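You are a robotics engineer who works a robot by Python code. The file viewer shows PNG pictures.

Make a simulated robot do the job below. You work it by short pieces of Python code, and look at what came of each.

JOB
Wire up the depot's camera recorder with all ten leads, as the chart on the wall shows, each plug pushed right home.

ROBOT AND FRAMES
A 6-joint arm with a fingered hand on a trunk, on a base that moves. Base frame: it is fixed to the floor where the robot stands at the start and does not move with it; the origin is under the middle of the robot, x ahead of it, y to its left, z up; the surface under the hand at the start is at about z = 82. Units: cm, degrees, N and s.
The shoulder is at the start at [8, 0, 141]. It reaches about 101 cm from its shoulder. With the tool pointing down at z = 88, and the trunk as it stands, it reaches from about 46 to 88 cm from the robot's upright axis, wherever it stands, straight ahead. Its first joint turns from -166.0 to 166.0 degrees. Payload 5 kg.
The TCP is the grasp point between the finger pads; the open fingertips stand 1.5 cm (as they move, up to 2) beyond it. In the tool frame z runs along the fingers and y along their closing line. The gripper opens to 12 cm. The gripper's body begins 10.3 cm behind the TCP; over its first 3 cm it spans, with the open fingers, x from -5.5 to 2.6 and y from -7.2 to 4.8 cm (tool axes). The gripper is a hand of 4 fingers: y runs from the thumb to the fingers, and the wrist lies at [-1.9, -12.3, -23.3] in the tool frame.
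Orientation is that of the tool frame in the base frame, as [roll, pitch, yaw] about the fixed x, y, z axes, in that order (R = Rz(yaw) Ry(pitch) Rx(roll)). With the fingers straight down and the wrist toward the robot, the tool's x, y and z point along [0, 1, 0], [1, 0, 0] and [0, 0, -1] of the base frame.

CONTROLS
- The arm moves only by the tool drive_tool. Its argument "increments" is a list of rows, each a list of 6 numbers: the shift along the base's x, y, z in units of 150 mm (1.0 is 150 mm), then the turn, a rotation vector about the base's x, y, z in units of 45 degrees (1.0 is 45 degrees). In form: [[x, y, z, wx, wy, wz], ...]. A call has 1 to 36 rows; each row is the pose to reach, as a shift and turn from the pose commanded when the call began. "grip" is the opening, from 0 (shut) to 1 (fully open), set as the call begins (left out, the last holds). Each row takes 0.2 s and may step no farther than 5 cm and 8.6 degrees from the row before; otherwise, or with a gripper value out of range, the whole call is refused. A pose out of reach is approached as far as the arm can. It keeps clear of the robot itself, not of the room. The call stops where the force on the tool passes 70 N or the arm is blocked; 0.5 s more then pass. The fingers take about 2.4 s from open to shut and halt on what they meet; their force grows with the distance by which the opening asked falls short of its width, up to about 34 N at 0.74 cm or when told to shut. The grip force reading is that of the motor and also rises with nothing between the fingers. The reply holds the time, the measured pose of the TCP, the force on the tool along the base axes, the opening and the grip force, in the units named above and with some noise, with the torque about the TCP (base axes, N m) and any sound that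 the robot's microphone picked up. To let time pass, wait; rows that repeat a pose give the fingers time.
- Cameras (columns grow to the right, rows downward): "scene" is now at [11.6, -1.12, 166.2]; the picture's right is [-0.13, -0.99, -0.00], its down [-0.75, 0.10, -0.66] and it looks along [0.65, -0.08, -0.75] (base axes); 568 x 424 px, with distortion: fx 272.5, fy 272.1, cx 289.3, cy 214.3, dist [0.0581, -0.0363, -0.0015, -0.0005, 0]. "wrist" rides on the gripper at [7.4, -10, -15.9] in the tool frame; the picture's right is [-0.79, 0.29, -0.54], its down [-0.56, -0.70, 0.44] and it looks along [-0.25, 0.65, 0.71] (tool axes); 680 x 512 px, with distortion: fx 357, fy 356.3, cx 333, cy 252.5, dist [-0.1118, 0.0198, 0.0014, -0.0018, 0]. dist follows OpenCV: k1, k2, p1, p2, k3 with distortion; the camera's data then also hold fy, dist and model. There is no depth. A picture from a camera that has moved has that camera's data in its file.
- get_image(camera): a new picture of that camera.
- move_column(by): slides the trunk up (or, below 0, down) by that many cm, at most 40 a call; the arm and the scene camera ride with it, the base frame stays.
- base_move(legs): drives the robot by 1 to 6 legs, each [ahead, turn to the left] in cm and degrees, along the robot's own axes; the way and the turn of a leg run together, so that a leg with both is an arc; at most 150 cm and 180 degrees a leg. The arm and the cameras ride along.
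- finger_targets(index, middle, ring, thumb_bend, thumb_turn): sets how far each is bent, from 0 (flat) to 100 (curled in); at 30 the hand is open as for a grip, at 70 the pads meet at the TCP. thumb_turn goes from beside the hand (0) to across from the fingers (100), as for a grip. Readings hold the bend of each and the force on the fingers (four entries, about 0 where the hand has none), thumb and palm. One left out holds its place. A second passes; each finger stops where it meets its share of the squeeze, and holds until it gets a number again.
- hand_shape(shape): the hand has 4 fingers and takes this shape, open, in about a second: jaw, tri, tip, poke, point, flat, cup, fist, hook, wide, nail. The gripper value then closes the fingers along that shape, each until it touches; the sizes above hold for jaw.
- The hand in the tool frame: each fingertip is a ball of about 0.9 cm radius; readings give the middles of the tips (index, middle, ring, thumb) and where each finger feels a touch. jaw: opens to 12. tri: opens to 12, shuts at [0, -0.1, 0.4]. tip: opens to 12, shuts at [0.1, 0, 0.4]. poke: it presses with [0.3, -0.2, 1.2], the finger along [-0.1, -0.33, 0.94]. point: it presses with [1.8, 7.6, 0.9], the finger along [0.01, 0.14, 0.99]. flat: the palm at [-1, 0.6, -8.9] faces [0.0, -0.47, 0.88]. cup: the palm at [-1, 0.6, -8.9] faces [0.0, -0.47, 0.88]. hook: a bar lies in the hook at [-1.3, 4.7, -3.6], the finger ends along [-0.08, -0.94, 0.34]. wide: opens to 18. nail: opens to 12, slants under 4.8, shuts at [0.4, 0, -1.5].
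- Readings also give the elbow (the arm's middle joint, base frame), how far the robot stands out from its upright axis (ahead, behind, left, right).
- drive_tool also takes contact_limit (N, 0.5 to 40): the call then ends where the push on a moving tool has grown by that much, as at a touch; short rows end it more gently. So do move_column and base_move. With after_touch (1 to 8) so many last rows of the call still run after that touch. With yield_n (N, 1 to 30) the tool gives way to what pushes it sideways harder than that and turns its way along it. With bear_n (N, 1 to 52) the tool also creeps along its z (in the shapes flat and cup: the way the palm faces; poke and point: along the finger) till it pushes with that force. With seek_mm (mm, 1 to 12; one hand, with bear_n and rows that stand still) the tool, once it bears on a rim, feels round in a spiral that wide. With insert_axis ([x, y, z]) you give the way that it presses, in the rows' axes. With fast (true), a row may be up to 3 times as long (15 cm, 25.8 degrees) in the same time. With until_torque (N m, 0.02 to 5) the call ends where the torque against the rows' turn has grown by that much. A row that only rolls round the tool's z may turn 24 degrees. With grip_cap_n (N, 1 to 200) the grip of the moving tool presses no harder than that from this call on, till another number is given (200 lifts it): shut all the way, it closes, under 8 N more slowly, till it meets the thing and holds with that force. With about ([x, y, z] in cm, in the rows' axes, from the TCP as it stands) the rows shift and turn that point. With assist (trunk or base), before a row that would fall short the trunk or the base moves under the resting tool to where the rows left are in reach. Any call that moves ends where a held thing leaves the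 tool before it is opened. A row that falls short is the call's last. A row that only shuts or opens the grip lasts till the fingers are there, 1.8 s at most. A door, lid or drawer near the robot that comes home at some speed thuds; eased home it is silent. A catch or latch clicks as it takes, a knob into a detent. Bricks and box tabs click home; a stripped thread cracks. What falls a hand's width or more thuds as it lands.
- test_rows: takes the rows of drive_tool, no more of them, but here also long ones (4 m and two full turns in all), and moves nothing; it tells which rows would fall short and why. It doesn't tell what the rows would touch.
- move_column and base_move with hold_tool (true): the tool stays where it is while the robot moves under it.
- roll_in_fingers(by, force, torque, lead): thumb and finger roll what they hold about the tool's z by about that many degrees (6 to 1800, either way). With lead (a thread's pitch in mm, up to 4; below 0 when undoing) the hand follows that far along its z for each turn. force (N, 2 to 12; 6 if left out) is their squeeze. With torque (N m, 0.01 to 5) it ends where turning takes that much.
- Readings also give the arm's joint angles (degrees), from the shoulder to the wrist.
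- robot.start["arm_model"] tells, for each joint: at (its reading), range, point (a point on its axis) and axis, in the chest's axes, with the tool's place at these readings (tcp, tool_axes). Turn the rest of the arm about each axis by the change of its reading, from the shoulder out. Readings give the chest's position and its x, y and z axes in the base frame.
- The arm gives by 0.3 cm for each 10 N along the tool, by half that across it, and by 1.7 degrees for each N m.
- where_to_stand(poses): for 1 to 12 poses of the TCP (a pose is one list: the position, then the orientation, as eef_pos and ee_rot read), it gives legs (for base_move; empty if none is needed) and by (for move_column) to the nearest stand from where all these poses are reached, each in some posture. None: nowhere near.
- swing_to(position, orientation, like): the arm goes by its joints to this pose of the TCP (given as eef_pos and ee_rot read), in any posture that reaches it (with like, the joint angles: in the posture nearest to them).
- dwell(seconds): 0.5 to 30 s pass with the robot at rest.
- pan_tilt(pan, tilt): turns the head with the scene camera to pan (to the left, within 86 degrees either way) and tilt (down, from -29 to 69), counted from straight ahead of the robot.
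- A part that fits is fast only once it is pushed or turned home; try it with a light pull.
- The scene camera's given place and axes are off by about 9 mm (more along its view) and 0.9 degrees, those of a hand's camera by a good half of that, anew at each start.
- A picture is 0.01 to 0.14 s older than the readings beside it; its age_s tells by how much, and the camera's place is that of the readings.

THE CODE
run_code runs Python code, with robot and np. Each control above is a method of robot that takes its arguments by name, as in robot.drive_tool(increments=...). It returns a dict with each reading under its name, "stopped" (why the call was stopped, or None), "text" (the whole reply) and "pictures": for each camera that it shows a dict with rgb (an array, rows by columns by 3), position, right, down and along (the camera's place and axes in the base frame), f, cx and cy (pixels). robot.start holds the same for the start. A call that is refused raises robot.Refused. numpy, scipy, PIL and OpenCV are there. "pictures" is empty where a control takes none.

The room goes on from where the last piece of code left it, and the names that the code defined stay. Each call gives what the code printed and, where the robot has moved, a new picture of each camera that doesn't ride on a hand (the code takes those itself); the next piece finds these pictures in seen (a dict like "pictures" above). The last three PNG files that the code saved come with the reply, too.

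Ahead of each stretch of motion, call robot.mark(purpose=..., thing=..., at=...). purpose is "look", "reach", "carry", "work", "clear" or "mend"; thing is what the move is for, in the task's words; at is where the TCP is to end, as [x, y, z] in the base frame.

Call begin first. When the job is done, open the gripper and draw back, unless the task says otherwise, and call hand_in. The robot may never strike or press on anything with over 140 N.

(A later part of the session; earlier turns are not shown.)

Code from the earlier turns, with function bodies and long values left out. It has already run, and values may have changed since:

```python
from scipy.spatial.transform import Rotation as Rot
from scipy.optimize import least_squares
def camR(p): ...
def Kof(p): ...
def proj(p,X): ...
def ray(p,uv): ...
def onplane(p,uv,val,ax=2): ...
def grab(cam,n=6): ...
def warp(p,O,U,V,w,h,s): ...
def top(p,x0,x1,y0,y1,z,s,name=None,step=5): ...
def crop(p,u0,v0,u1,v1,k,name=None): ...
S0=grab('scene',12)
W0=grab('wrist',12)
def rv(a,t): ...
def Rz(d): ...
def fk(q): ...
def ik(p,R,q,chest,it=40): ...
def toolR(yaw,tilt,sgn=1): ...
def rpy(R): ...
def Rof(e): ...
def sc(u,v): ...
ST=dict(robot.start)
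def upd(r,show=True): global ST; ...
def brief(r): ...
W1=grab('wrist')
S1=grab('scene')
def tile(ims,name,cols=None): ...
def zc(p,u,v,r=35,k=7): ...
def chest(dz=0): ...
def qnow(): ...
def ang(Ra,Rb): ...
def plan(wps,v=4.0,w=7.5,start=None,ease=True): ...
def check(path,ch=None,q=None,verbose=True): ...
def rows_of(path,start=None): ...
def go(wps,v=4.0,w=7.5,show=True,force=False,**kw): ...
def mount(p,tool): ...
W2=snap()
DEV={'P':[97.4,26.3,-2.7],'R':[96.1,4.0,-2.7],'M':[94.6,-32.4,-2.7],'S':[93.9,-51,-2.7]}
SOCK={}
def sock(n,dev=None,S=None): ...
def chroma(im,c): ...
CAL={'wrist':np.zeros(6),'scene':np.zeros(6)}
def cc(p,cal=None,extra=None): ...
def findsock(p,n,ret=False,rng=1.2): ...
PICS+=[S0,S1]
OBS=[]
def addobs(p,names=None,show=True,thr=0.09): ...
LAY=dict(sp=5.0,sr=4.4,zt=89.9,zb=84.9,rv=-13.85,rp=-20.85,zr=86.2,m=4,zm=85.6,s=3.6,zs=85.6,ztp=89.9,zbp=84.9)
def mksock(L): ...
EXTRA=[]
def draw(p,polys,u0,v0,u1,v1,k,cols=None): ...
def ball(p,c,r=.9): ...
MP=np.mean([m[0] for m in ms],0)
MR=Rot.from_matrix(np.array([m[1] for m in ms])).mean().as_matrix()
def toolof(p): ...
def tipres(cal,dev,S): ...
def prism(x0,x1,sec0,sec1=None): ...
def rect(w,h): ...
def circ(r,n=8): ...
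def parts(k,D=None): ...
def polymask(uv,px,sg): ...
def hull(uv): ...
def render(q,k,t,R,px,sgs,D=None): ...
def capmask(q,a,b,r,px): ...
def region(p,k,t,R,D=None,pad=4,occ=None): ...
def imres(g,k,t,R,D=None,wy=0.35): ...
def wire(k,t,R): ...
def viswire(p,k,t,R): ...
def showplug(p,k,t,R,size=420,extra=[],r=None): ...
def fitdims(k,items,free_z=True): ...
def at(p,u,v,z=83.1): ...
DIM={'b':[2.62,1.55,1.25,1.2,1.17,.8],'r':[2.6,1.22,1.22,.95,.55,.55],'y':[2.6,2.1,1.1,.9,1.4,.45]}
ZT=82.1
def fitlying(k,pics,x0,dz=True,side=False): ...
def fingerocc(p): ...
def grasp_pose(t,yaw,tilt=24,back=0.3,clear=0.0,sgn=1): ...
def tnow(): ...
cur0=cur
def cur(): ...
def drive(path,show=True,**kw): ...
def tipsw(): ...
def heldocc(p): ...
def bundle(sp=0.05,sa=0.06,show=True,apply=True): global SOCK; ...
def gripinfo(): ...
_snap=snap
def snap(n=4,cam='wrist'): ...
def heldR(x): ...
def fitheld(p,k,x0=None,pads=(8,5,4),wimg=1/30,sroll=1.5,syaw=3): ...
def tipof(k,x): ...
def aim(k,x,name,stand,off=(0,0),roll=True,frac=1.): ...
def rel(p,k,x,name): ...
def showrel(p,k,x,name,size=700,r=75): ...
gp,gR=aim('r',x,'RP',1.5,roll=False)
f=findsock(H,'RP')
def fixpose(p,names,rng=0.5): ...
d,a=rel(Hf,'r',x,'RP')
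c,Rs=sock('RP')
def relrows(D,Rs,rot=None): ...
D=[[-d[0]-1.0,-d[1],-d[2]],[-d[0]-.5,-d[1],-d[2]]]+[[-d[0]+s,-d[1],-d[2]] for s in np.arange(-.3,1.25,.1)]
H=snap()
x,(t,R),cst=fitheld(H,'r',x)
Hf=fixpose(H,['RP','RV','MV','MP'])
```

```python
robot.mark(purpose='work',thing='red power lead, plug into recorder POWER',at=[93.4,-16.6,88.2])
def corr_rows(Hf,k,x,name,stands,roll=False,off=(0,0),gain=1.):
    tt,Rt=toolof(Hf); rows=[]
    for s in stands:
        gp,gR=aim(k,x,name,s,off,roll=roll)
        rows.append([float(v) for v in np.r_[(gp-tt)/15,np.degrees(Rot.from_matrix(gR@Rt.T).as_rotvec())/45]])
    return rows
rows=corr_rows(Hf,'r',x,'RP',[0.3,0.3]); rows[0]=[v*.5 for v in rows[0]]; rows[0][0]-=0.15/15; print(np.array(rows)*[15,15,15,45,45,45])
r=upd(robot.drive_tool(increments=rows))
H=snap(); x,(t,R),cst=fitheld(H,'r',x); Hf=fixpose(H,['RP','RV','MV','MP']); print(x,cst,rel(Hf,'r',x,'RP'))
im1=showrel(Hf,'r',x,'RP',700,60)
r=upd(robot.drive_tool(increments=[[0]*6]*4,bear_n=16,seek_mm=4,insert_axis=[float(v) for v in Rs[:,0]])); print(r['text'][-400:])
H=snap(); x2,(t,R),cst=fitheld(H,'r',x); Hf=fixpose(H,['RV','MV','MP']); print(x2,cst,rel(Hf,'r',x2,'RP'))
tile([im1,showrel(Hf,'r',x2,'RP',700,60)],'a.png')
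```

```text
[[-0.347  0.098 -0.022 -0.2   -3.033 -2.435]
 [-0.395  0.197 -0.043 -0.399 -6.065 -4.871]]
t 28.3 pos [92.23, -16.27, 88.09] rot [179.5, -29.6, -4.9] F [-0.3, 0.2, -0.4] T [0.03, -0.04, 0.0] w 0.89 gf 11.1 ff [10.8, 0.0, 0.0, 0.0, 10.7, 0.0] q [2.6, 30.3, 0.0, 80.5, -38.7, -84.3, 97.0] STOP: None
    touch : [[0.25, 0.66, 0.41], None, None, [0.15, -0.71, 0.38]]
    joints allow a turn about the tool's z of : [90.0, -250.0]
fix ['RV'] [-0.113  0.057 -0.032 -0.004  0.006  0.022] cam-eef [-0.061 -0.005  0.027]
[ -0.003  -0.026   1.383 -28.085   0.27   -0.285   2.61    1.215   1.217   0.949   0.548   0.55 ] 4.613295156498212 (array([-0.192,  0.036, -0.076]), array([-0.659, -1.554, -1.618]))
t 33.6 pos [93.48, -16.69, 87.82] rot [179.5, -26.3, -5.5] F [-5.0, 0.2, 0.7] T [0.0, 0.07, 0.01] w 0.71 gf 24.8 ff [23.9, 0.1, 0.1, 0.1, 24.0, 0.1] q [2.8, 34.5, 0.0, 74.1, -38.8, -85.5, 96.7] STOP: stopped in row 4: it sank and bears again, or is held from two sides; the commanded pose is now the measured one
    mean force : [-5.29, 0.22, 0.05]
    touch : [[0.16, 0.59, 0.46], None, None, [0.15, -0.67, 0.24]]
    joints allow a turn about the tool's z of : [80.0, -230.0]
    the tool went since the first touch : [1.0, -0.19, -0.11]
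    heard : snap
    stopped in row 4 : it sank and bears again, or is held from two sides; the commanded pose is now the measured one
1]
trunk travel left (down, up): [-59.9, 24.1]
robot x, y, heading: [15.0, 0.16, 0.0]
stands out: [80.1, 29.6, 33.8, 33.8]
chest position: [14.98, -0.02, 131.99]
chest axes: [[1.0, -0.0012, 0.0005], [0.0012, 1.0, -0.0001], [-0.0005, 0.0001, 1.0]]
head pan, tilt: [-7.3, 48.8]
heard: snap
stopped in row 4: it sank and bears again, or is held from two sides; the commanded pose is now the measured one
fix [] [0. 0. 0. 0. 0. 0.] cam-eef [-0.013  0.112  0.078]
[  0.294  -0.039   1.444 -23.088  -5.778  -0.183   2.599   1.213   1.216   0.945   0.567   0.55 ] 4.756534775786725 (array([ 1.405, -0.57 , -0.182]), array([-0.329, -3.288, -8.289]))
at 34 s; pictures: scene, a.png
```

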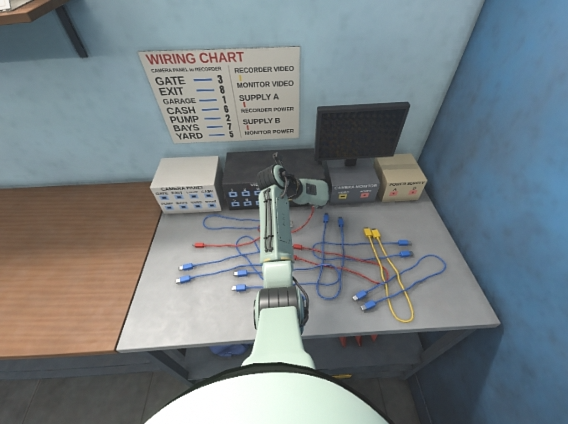

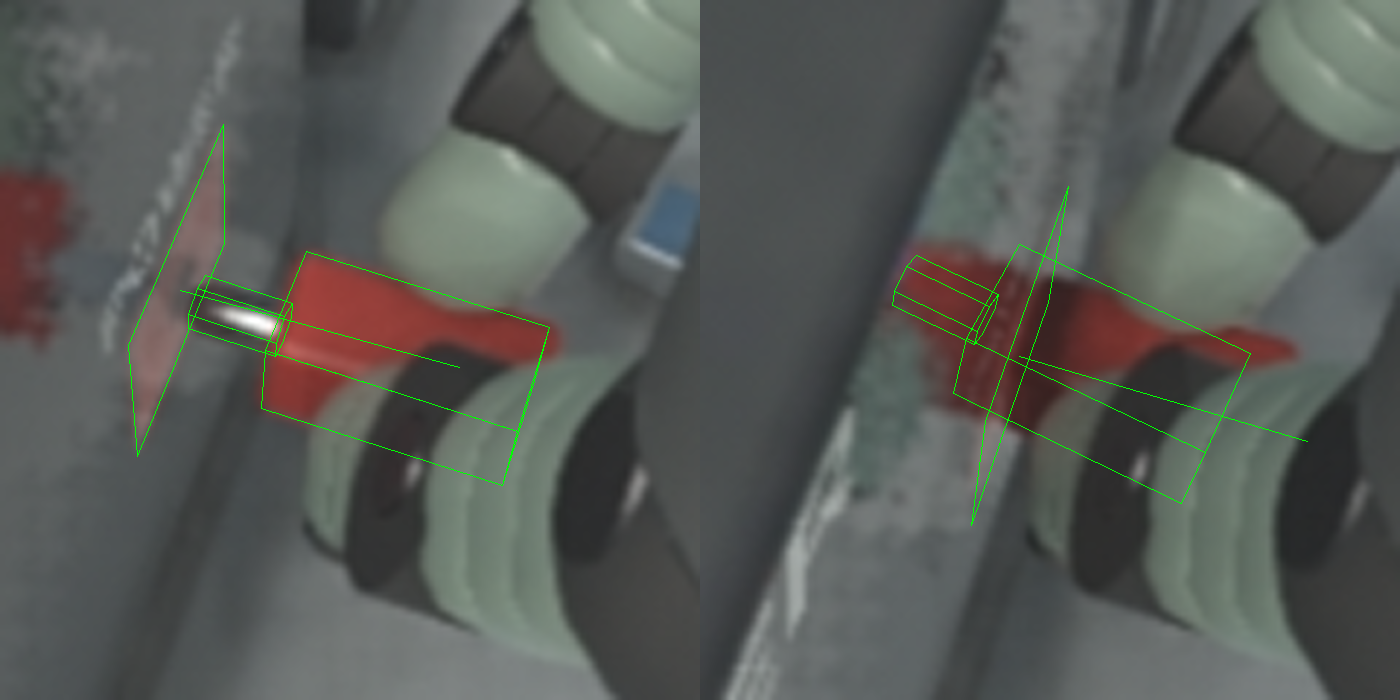

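```python
def fused(): 
    return (tnow()[0]+np.array(ST['eef_pos']))/2
p0=fused()
r=upd(robot.drive_tool(increments=[[0]*6]*5,bear_n=14,insert_axis=[float(v) for v in Rs[:,0]])); print(fused()-p0)
Ha=snap()
r=upd(robot.drive_tool(increments=[[0]*6]*8,bear_n=3,insert_axis=[float(-v) for v in Rs[:,0]])); print(fused()-p0)
Hb=snap()
tile([crop(Ha,270,265,390,385,6),crop(Hb,270,265,390,385,6)],'a.png')
```

```text
t 34.9 pos [93.53, -16.56, 87.92] rot [179.5, -26.3, -5.7] F [-12.6, 3.0, 1.8] T [0.04, 0.04, -0.02] w 0.71 gf 24.8 ff [23.4, 0.0, 0.0, 0.0, 25.5, 0.1] q [2.8, 34.9, 0.0, 73.3, -38.9, -85.4, 96.9] STOP: None
    mean force : [-10.51, 1.55, 1.3]
    touch : [[0.18, 0.63, 0.35], None, None, [-0.05, -0.74, 0.3]]
    joints allow a turn about the tool's z of : [80.0, -220.0]
[0.068 0.002 0.073]
t 36.8 pos [93.33, -16.55, 87.89] rot [179.4, -26.6, -5.4] F [4.2, 0.3, -1.6] T [-0.03, -0.03, 0.06] w 0.71 gf 25.7 ff [22.2, 0.0, 0.1, 0.1, 23.3, 0.1] q [2.7, 33.8, 0.0, 75.3, -38.8, -85.5, 96.5] STOP: None
    mean force : [1.1, 0.37, -0.55]
    touch : [[0.31, 0.49, 0.36], None, None, [0.39, -0.84, 0.42]]
    joints allow a turn about the tool's z of : [80.0, -250.0]
[-0.172  0.029  0.011]
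at 37 s; pictures: scene, a.png
```

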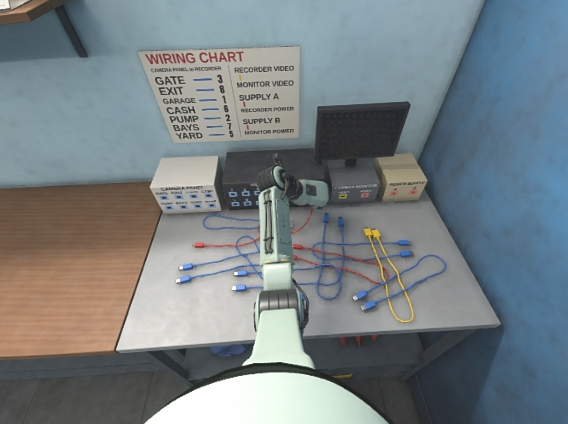

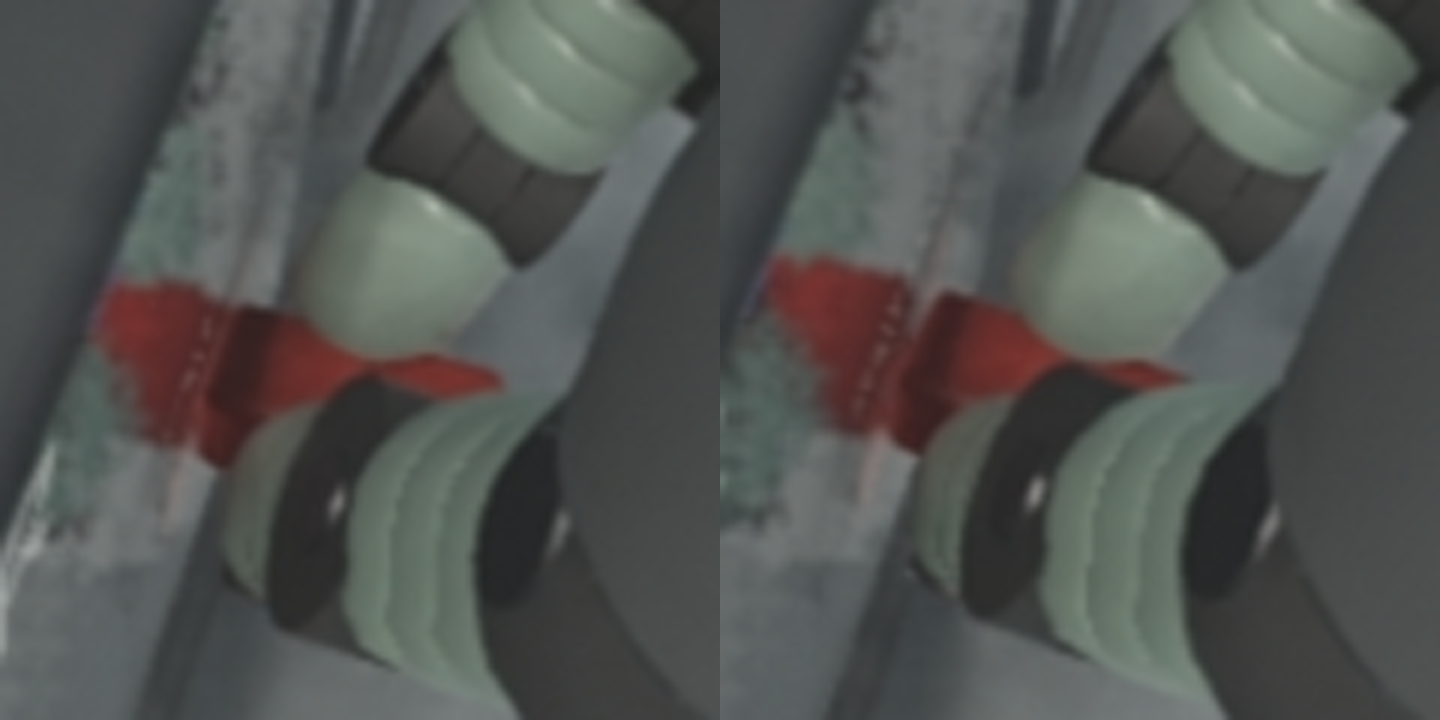

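```python
S=snap(8,'scene'); top(cc(S),45,102,-65,42,82.6,13,'a.png')
```

```text
at 37 s; pictures: a.png
```

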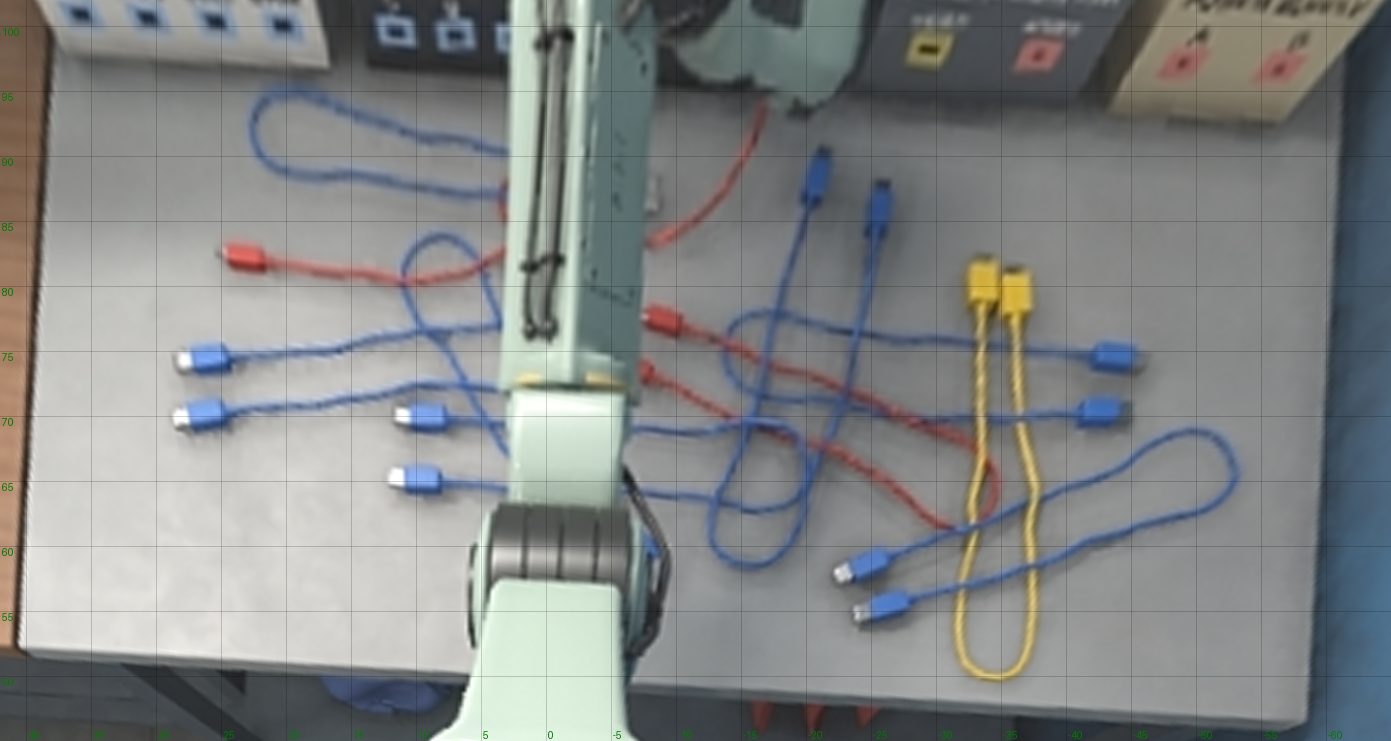

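```python
def cur():
    t,R=tnow(); te,Re=cur0(); return (t+te)/2,Rot.from_matrix(np.array([R,Re])).mean().as_matrix()
def go(wps,v=4.0,w=7.5,show=True,force=False,wait=0,**kw):
    st=cur(); path=[st]*wait+plan(wps,v,w,start=st); e,ez,j,q=check(path,verbose=show)
    if not force: assert e<0.3 and ez>91 and j<45,('path bad',e,ez,j)
    while path:
        part=path[:36]; path=path[36:]
        r=upd(robot.drive_tool(increments=[[float(x) for x in row] for row in rows_of(part,st)],**kw),show)
        st=part[-1]
        if r['stopped']: break
    return r
def brief(r):
    s='t %.1f pos %s rot %s F %s w %s gf %s'%(r['time_s'],r['eef_pos'],r['ee_rot'],r['wrist_force'],r['width'],r['grip_force'])
    for k in ('mean force','touch','heard','the tool went since the first touch'):
        if k in r: s+=' | %s %s'%(k,r[k])
    for k in r:
        if k not in robot.start and k not in('mean force','touch','heard','the tool went since the first touch') and not k.startswith(('joints allow','stopped in')): s+=' | %s %s'%(k,r[k])
    if r['stopped']: s+=' | STOP '+r['stopped'][:90]
    print(s)
def robust(e,s=0.2): return np.sign(e)*s*np.sqrt(2*(np.sqrt(1+(e/s)**2)-1))
def fitlying(k,pics,x0,side=False,pads=(10,6,4),spr=1.5,sz=0.03):
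    D=list(DIM[k]); Hh=D[1] if side else D[2]
    Rs_=rv([1,0,0],np.pi/2) if side else np.eye(3)
    def pose(x): return np.r_[x[:2],ZT+Hh/2+x[3]],Rz(x[2])@Rot.from_euler('yx',x[4:6],degrees=True).as_matrix()@Rs_
    x=np.r_[x0[:3],0,0,0].astype(float)
    for pad in pads:
        G=[g for g in (region(p,k,*pose(x),pad=pad,occ=heldocc(p) if p['cam']=='wrist' else None) for p in pics) if g is not None and len(g['px'])>30]
        def im(x): return np.concatenate([imres(g,k,*pose(x)).ravel() for g in G])
        o=least_squares(lambda x:np.r_[robust(im(x)/30),x[3:]/[sz,spr,spr]],x,x_scale=[.1,.1,2,.1,2,2],max_nfev=14); x=o.x
    return x,pose(x),np.sqrt(np.mean(im(x)**2))
def hover_pose(xy,yaw,tilt=24,sgn=1,back=3.6,up=5.0):
    gp,gR=grasp_pose(np.array([xy[0],xy[1],0.]),yaw,tilt,sgn=sgn); return gp-back*Rz(yaw)[:,0]+[0,0,up],gR
def look(k,xy,yaw,side=False,name='a.png',**kw):
    global H,LX
    H=snap(); Hf=fixpose(H,[]); LX,(t,R),cst=fitlying(k,[Hf],[xy[0],xy[1],yaw],side,**kw); print('lying',LX,'rms %.1f'%cst)
    tile([crop(H,0,0,680,512,1.25),showplug(Hf,k,t,R,640)],name); return LX
def away(up=7,back=4):
    t,R=cur(); d=R[:,0].copy(); d[2]=0; d/=np.linalg.norm(d); return [(t-0.5*d+[0,0,1.6],R),(t-back*d+[0,0,up],R)]
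robot.mark(purpose='clear',thing='red power lead, plug in recorder POWER',at=[89,-16,95])
aw=away()
hp,hR=hover_pose([82.2,23.2],84)
robot.mark(purpose='reach',thing='red power lead, second plug',at=[82.2,22.8,83.6])
go(aw+[([83,5,95],toolR(50,24)),(hp,hR)],wait=2,grip=0.21)
look('r',[82.2,23.2],84);
```

```text
check: n 18 err 0.00 elbow zmin 94.0 jump 7 qmin [-12.  16.  75. -39. -96.  27.] qmax [  3.  34. 116.   8. -80.  97.] end [-12.  16. 106.   8. -80.  27.]
t 42.1 pos [81.18, 19.25, 88.27] rot [-179.9, -23.5, 84.0] F [-0.3, 0.1, 0.3] w 2.55 gf 0.0
fix [] [0. 0. 0. 0. 0. 0.] cam-eef [ 0.054 -0.006  0.046]
lying [82.034 23.089 81.166  0.001  0.519 -2.482] rms 2.9
at 42 s; pictures: scene, a.png
```

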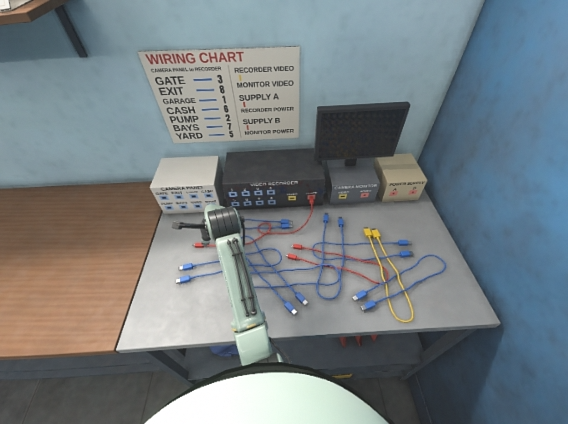

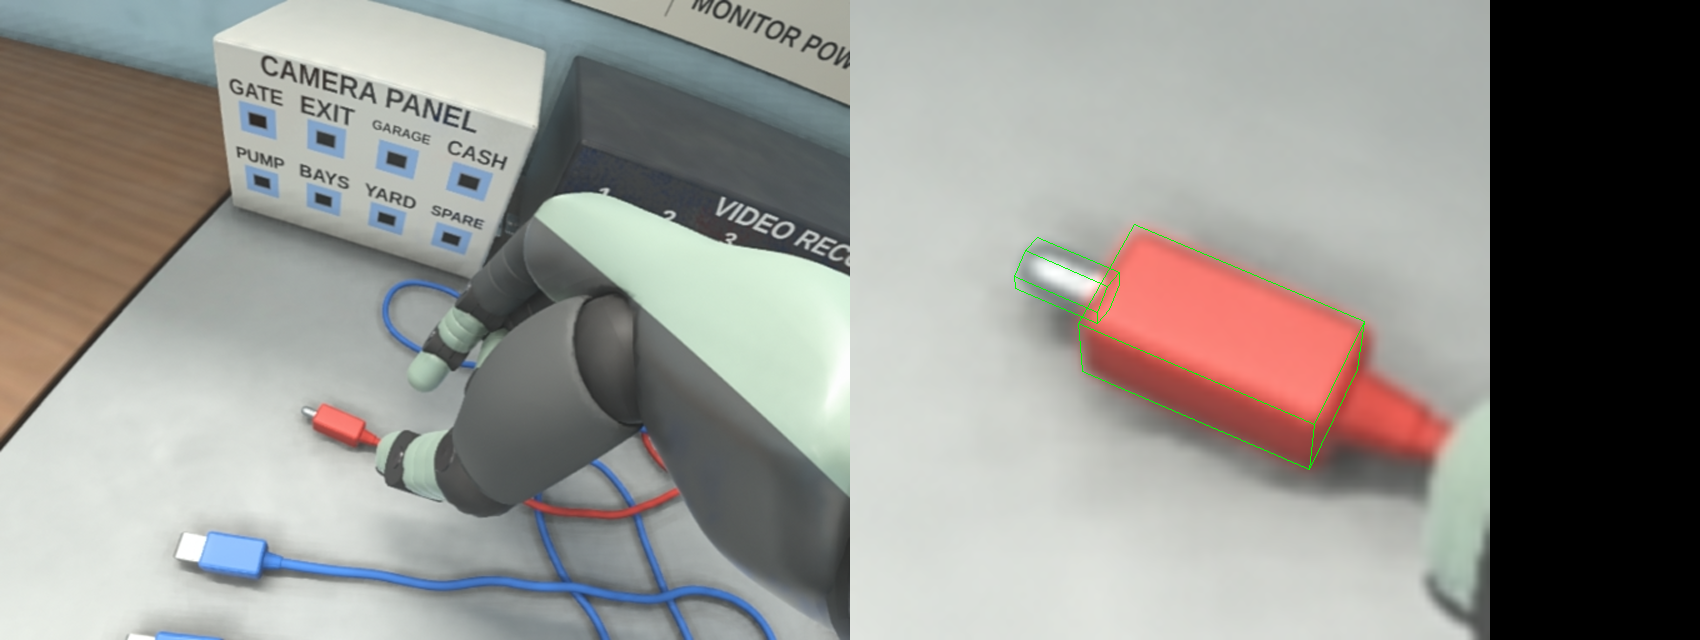

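```python
addobs(H)
def pick(k,LX,tilt=24,back=0.3,sgn=1,lift=4,bear=3,side=0.0,cap=25):
    gp,gR=grasp_pose(np.r_[LX[:2]+side*Rz(LX[2])[:2,1],0],LX[2],tilt,back,sgn=sgn); gp=gp+[0,0,0.25]
    st=cur(); d=Rz(LX[2])[:,0]
    path=plan([(gp+[0,0,2.0]-.35*d,gR),(gp+[0,0,.5],gR)],v=1.6,w=6,start=st,ease=False); assert check(path,verbose=False)[0]<.3
    path+=[(gp+[0,0,.5-.12*i],gR) for i in range(1,10)]
    r=upd(robot.drive_tool(increments=[[float(v) for v in row] for row in rows_of(path,st)],contact_limit=2.5)); print('off',cur()[0]-gp)
    return r
def shut(bear=3,cap=25):
    r=upd(robot.drive_tool(increments=[[0]*6]*4,grip=0,grip_cap_n=cap,bear_n=bear,insert_axis=[0,0,-1])); return r
S=snap(8,'scene'); top(cc(S),60,102,-30,42,82.4,16,'b.png')
r=pick('r',LX)
assert abs(cur()[0][2]-83.6)<0.3
shut()
robot.mark(purpose='carry',thing='red power lead, second plug to SUPPLY A',at=[90,-46.5,87.5])
t,R=cur(); drive([(t+[0,0,z],R) for z in (.6,1.6,3,4.4,5.4)])
H=snap(); x,(t,R),cst=fitheld(H,'r'); print(x,cst); tile([crop(H,0,0,680,512,1.25),showplug(H,'r',t,R,640)],'a.png')
```

```text
wrist GATE(0.03 0.03|2.69 2.20|0.02) EXIT(0.03 0.02|2.70 2.20|0.02) GARAGE(0.02 0.02|2.70 2.20|0.02) CASH(0.01 0.02|2.70 2.20|0.02) PUMP(0.03 0.03|2.70 2.19|0.03) BAYS(0.03 0.03|2.70 2.19|0.03) YARD(0.02 0.03|2.70 2.19|0.03) SPARE(0.01 0.03|2.69 2.19|0.03)
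t 46.6 pos [82.16, 22.36, 83.53] rot [-180.0, -24.0, 81.0] F [0.2, 0.7, -0.9] w 2.57 gf 0.0 | touch [None, None, None, [-0.71, -2.58, 1.39]] | STOP stopped in row 13: the force on the tool changed by as much as was asked; the commanded po
off [ 0.197 -0.165 -0.023]
t 49.1 pos [82.32, 22.46, 83.56] rot [-180.0, -24.0, 81.0] F [-1.3, 1.0, 3.3] w 0.8 gf 25.3 | mean force [-0.61, 0.47, 2.9] | touch [[0.22, 0.53, 0.45], None, None, [-0.05, -0.92, 0.49]]
t 50.5 pos [82.15, 22.36, 88.9] rot [-179.9, -24.0, 80.8] F [-0.6, -0.3, 0.1] w 1.01 gf 11.2 | touch [[0.18, 0.5, 0.38], None, None, [0.05, -0.79, 0.21]]
[  0.194  -0.147   1.187 -28.275  -2.092  -0.581   2.62    1.208   1.215   0.947   0.545   0.55 ] 3.6070896940667425
at 50 s; pictures: scene, b.png, a.png
```

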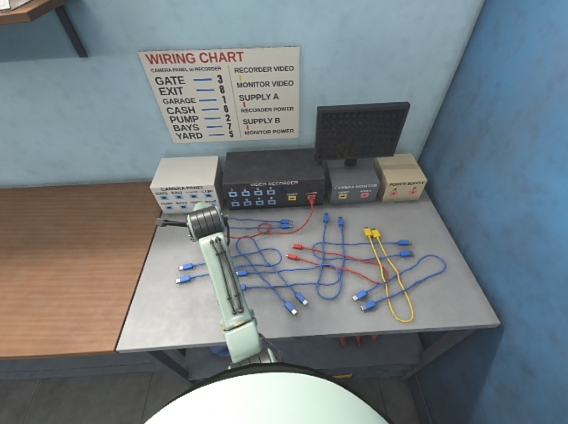

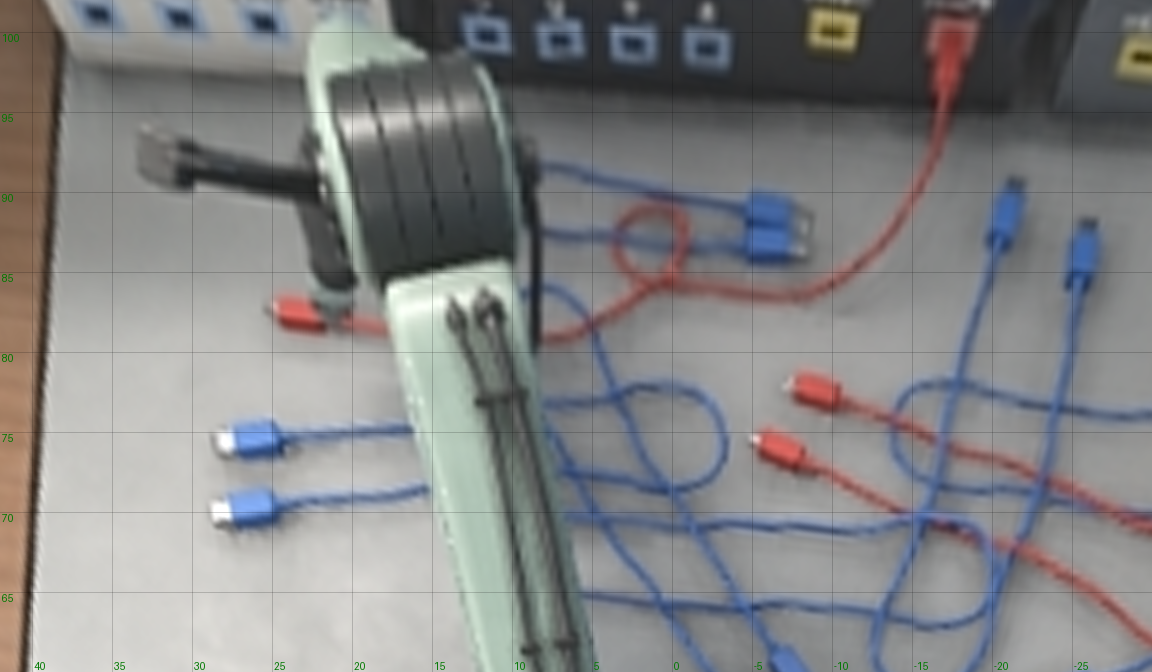

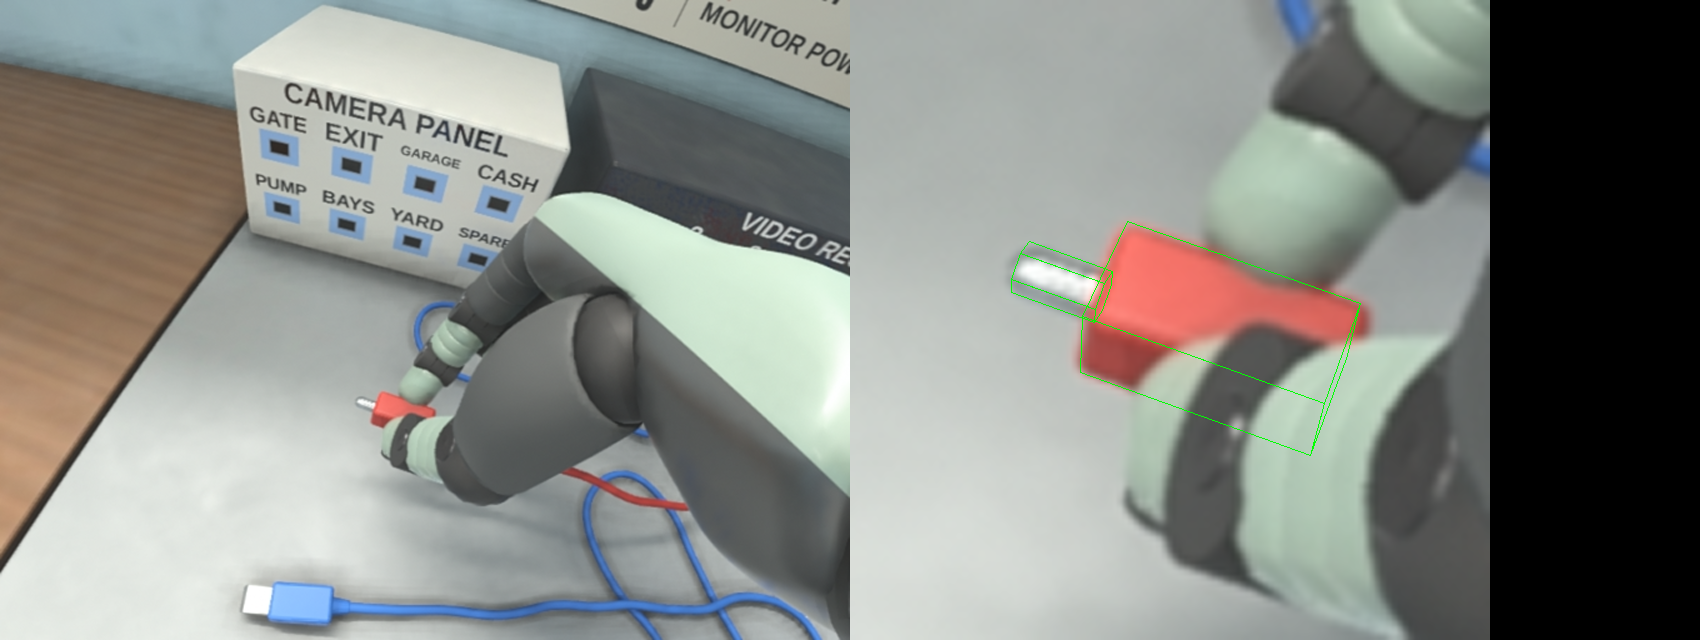

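```python
go([([80,8,94],toolR(55,24)),([80,-22,95],toolR(0,24))],v=3,w=6)
S=snap(8,'scene'); top(cc(S),55,102,-65,42,82.4,13,'b.png')
H=snap(); x,(t,R),cst=fitheld(H,'r',x); print(x,cst); tile([crop(H,0,0,680,512,1.25),showplug(H,'r',t,R,640)],'a.png'); addobs(H)
```

```text
check: n 17 err 0.00 elbow zmin 94.0 jump 4 qmin [-16.  14. 106. -32. -99.  35.] qmax [ 12.  22. 121.   1. -81.  72.] end [ 12.  22. 110. -32. -99.  72.]
t 54.3 pos [79.98, -22.08, 94.93] rot [179.7, -24.0, 0.3] F [0.0, 0.2, -0.1] w 0.89 gf 10.3 | touch [[0.28, 0.52, 0.41], None, None, [0.04, -0.76, 0.44]]
[  0.305  -0.118   1.265 -18.42   -2.214  -0.778   2.603   1.201   1.21    0.948   0.547   0.55 ] 4.1686292312338615
wrist MV(0.10 -0.07|2.72 2.21|0.04) MP(0.12 -0.09|2.73 2.23|0.04) A(0.05 -0.08|2.69 2.17|0.05) B(0.10 -0.09|2.60 2.11|0.06)
at 57 s; pictures: scene, b.png, a.png
```

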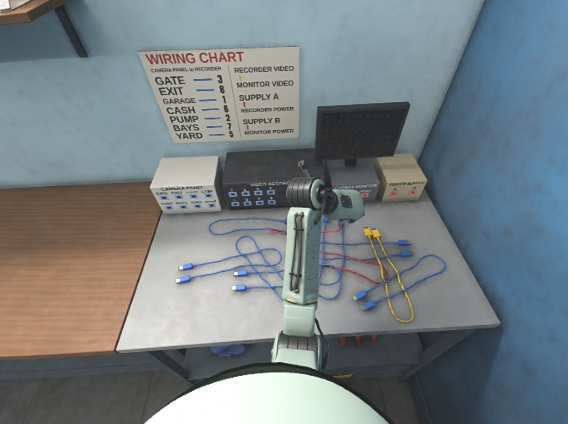

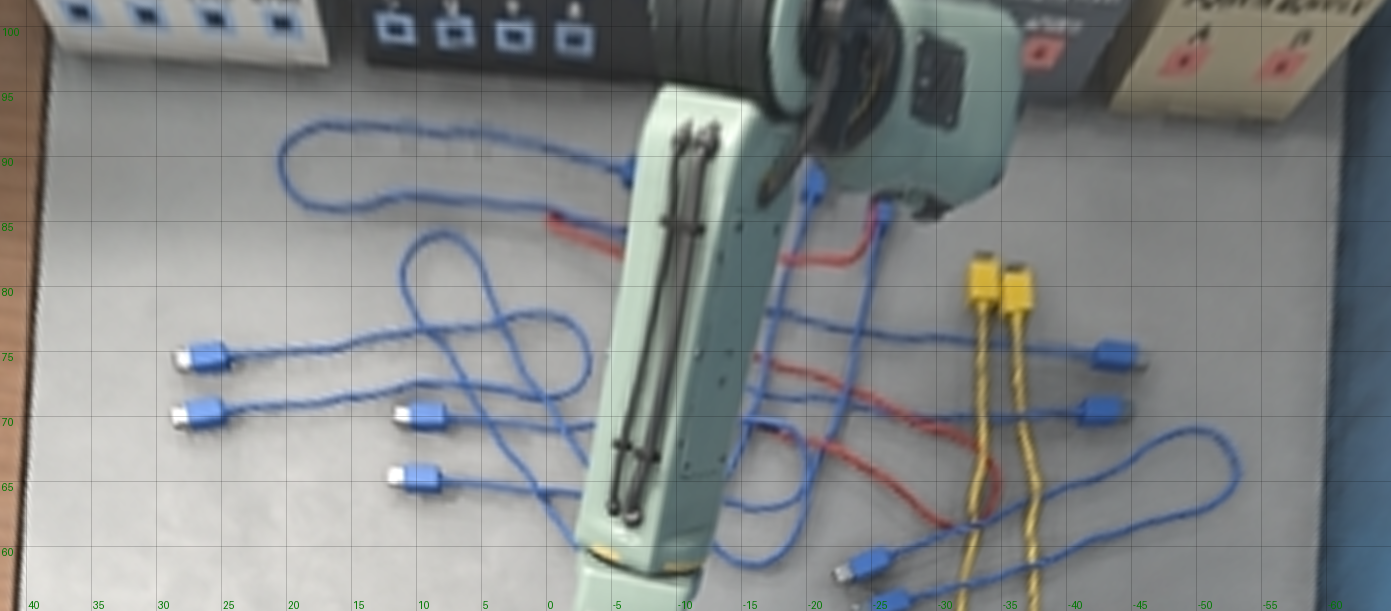

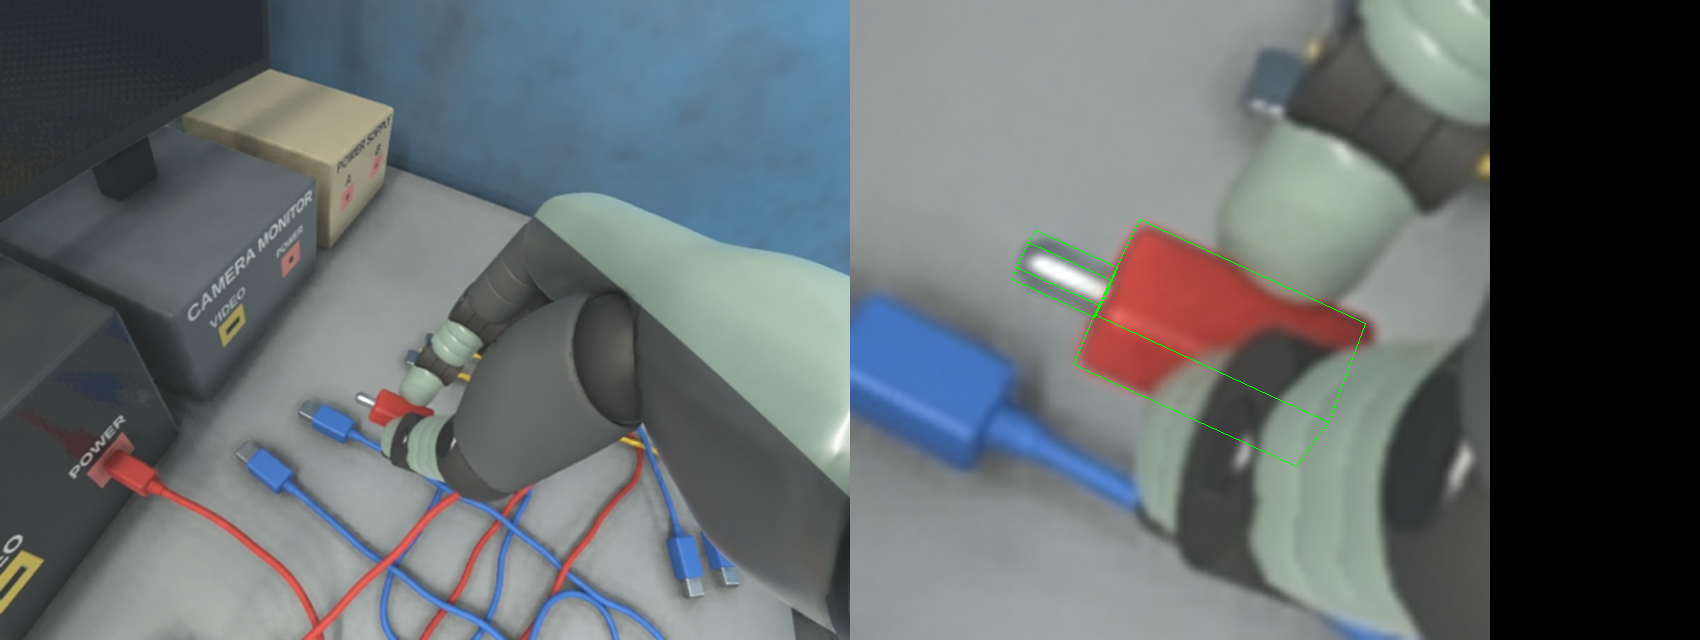

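```python
bundle(0.08,0.08)
NB={'A':['A','B','MP'],'B':['B','A'],'MP':['MP','A','MV','B'],'MV':['MV','MP','A'],'RV':['RV','MV'],}
def measure(k,name,x0,nb=None,show='a.png',r=70,**kw):
    global H,Hf
    H=snap(); x,_,cst=fitheld(H,k,x0,**kw); Hf=fixpose(H,nb or NB.get(name,[name])); d,a=rel(Hf,k,x,name)
    print('held',x[:6],'dims',x[6:10].round(2),'rms %.1f'%cst,'| tip rel',d,'ang',a)
    if show: tile([crop(H,0,0,680,512,1.25),showrel(Hf,k,x,name,640,r)],show)
    return x
gp,gR=aim('r',x,'A',4.0,roll=False); gR2=toolR(-3.3,22); gp=gp+[0,0,0]
go([([82,-40,92],toolR(-2,22)),(gp,gR2)],v=3,w=6)
x=measure('r','A',x)
```

```text
cost 33.4 n 369 rms [0.12 0.08 0.1  0.09 0.07 0.06 0.04 0.03 0.03 0.03 0.01 0.02 0.06 0.02 0.05]
{'wrist': array([-0.084, -0.037, -0.54 ,  0.28 ,  0.097,  0.128]), 'scene': array([ 0.227,  0.006,  0.11 ,  0.007, -0.907,  0.128])} 
sd [0.058 0.079 0.143 0.084 0.07  0.068]
{'P': [97.61, 26.83, -3.35], 'R': [96.39, 4.43, -3.22], 'M': [94.33, -32.01, -3.24], 'S': [93.33, -50.03, -3.27]} sd [0.114 0.061 0.103 0.094 0.073 0.109 0.088 0.081 0.142 0.106 0.135 0.179]
{'sp': 4.99, 'sr': 4.4, 'zt': 90.48, 'zb': 85.51, 'rv': -14.0, 'rp': -20.99, 'zr': 86.98, 'm': 3.99, 'zm': 86.49, 's': 3.5, 'zs': 86.45, 'ztp': 90.53, 'zbp': 85.55}
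check: n 11 err 0.00 elbow zmin 95.8 jump 8 qmin [ 14.  22.  64. -31. -98.  65.] qmax [ 32.  41. 109. -23. -70.  71.] end [ 32.  41.  64. -24. -70.  70.]
t 63.4 pos [86.63, -46.18, 87.66] rot [180.0, -22.4, -3.1] F [-0.9, 0.5, 0.0] w 0.81 gf 10.7 | touch [[0.22, 0.51, 0.38], None, None, [0.16, -0.83, 0.44]]
fix ['A', 'B', 'MP'] [ 0.037  0.074  0.002  0.01  -0.002  0.021] cam-eef [ 0.176 -0.158 -0.047]
held [ 0.418 -0.157  1.21  -9.754 -2.404 -0.366] dims [2.6  1.2  1.21 0.95] rms 3.4 | tip rel [-3.749  0.029  0.717] ang [  0.132 -12.594  -2.33 ]
at 64 s; pictures: scene, a.png
```

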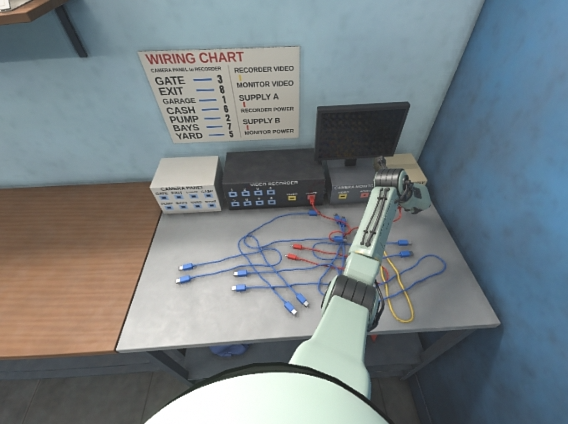

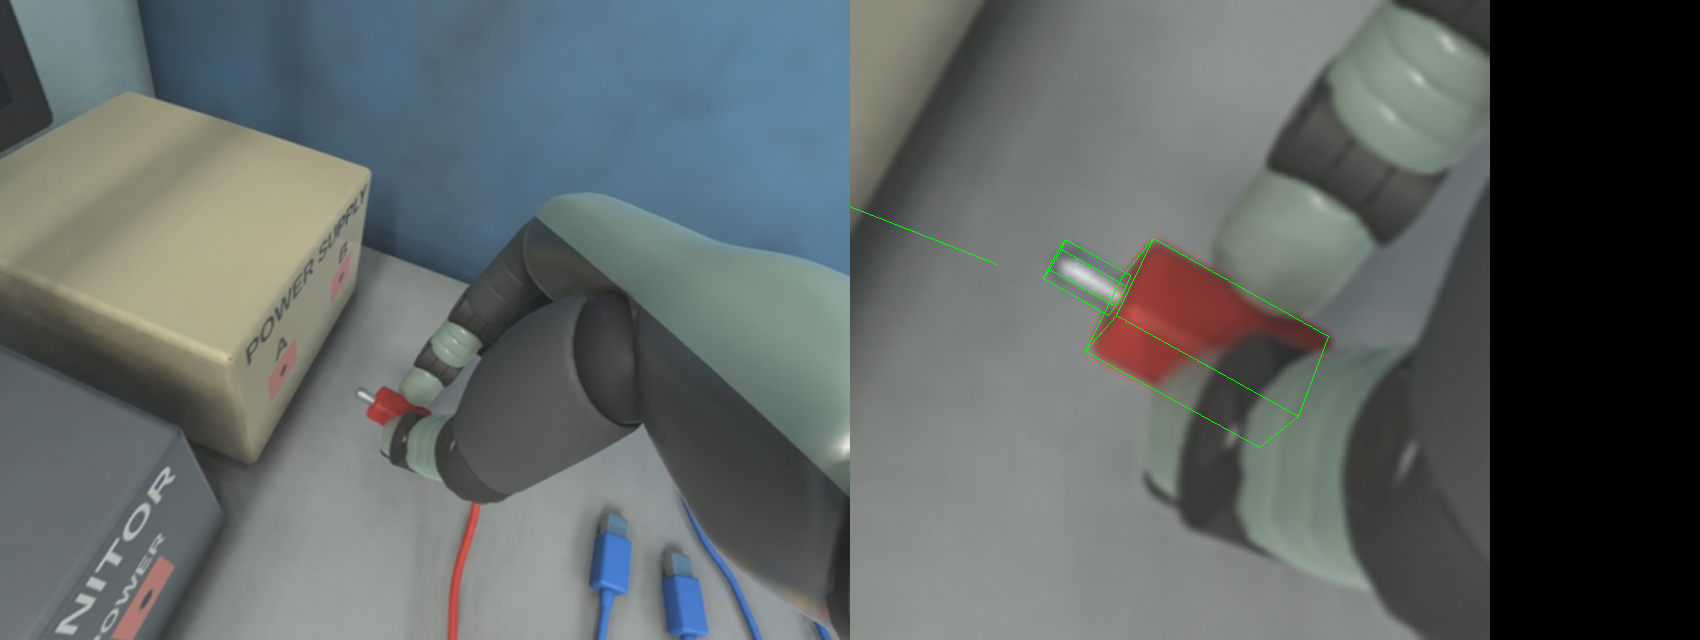

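```python
def tri(obs):
    A=np.zeros((3,3));b=np.zeros(3)
    for p,uv in obs:
        q=cc(p); d=ray(q,uv)[0]; M=np.eye(3)-np.outer(d,d); A+=M; b+=M@q['position']
    X=np.linalg.solve(A,b); return X,[np.round(proj(cc(p),X)-uv,1) for p,uv in obs]
print('screen BL',tri([(W1,[346,64]),(W0,[340,77])]))
print('screen TR',tri([(W1,[629,112]),(W0,[541,111])]))
print('screen TL',tri([(W2,[637,34]),(S0,[309.5,109.5]),(S1,[317,106])]))
print('supply top front right',onplane(cc(H),[371/1.25,172/1.25],92.6,0),'bottom',onplane(cc(H),[362/1.25,246/1.25],82.1),'wall',onplane(cc(H),[470/1.25,283/1.25],82.1))
print(ST['stands out'])
```

```text
screen BL (array([107.505, -18.766,  95.275]), [array([0., 0.]), array([-0., -0.])])
screen TR (array([101.183, -46.053, 115.954]), [array([-0. ,  0.2]), array([ 0. , -0.1])])
screen TL (array([104.882, -19.041, 115.803]), [array([-1.1, -1.9]), array([-0.4,  0.2]), array([1.1, 0.1])])
supply top front right [[ 92.6   -55.07   92.951]] bottom [[ 93.926 -61.542  82.1  ]] wall [[ 85.109 -61.312  82.1  ]]
[74.1, 29.6, 33.8, 51.1]
at 64 s; pictures: none, as the robot has not moved
```

```python
def approach(k,name,x,stand=0.4,roll=False,off=(0,0),v=1.5,w=5,show=True):
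    st=toolof(Hf); gp,gR=aim(k,x,name,stand,off,roll=roll); path=plan([(gp,gR)],v=v,w=w,start=st)
    e,ez,j,q=check(path,verbose=False); assert e<.3,(e,q)
    return upd(robot.drive_tool(increments=[[float(v_) for v_ in row] for row in rows_of(path,st)]),show)
approach('r','A',x,0.8)
x=measure('r','A',x)
```

```text
t 69.0 pos [89.71, -46.55, 87.63] rot [-180.0, -9.6, -1.1] F [-0.7, 0.4, -1.0] w 0.73 gf 11.3 | touch [[0.19, 0.54, 0.41], None, None, [0.01, -0.74, 0.36]]
fix [] [0. 0. 0. 0. 0. 0.] cam-eef [-0.084 -0.046 -0.043]
held [ 0.357 -0.099  1.392 -9.851 -0.85  -0.091] dims [2.6  1.21 1.22 0.95] rms 4.6 | tip rel [-1.031 -0.086 -0.17 ] ang [-0.129  0.337  1.389]
at 69 s; pictures: scene, a.png
```

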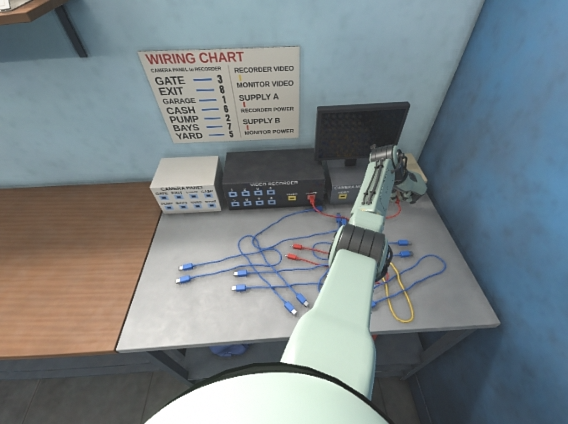

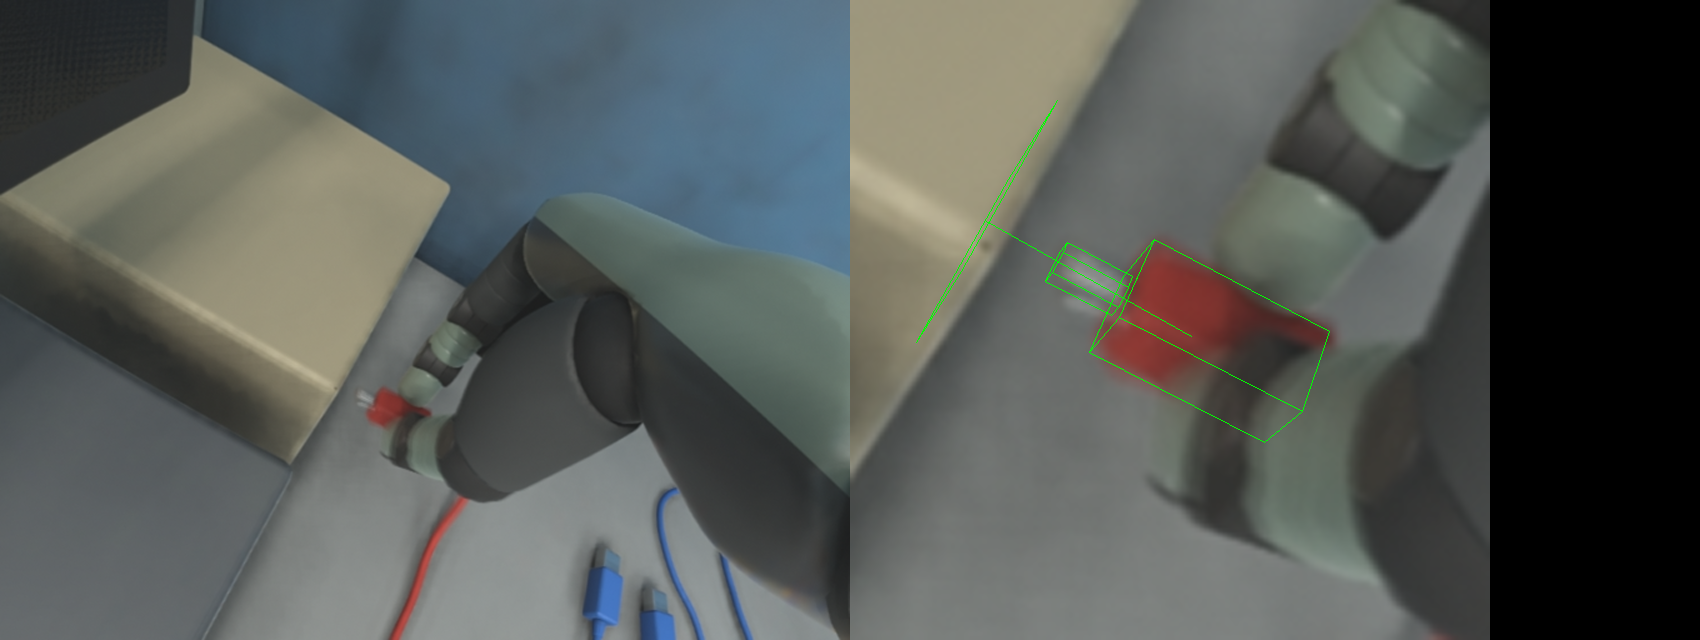

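```python
ps=[grab('wrist',1) for i in range(6)]
tile([crop(p,275,285,375,385,4) for p in ps],'a.png',3)
for p in ps: print(toolof(p)[0],p['age_s'])
```

```text
[ 89.619 -46.597  87.597] 0.017
[ 89.619 -46.597  87.597] 0.017
[ 89.619 -46.597  87.597] 0.017
[ 89.619 -46.597  87.597] 0.017
[ 89.619 -46.597  87.597] 0.017
[ 89.619 -46.597  87.597] 0.017
at 69 s; pictures: a.png
```

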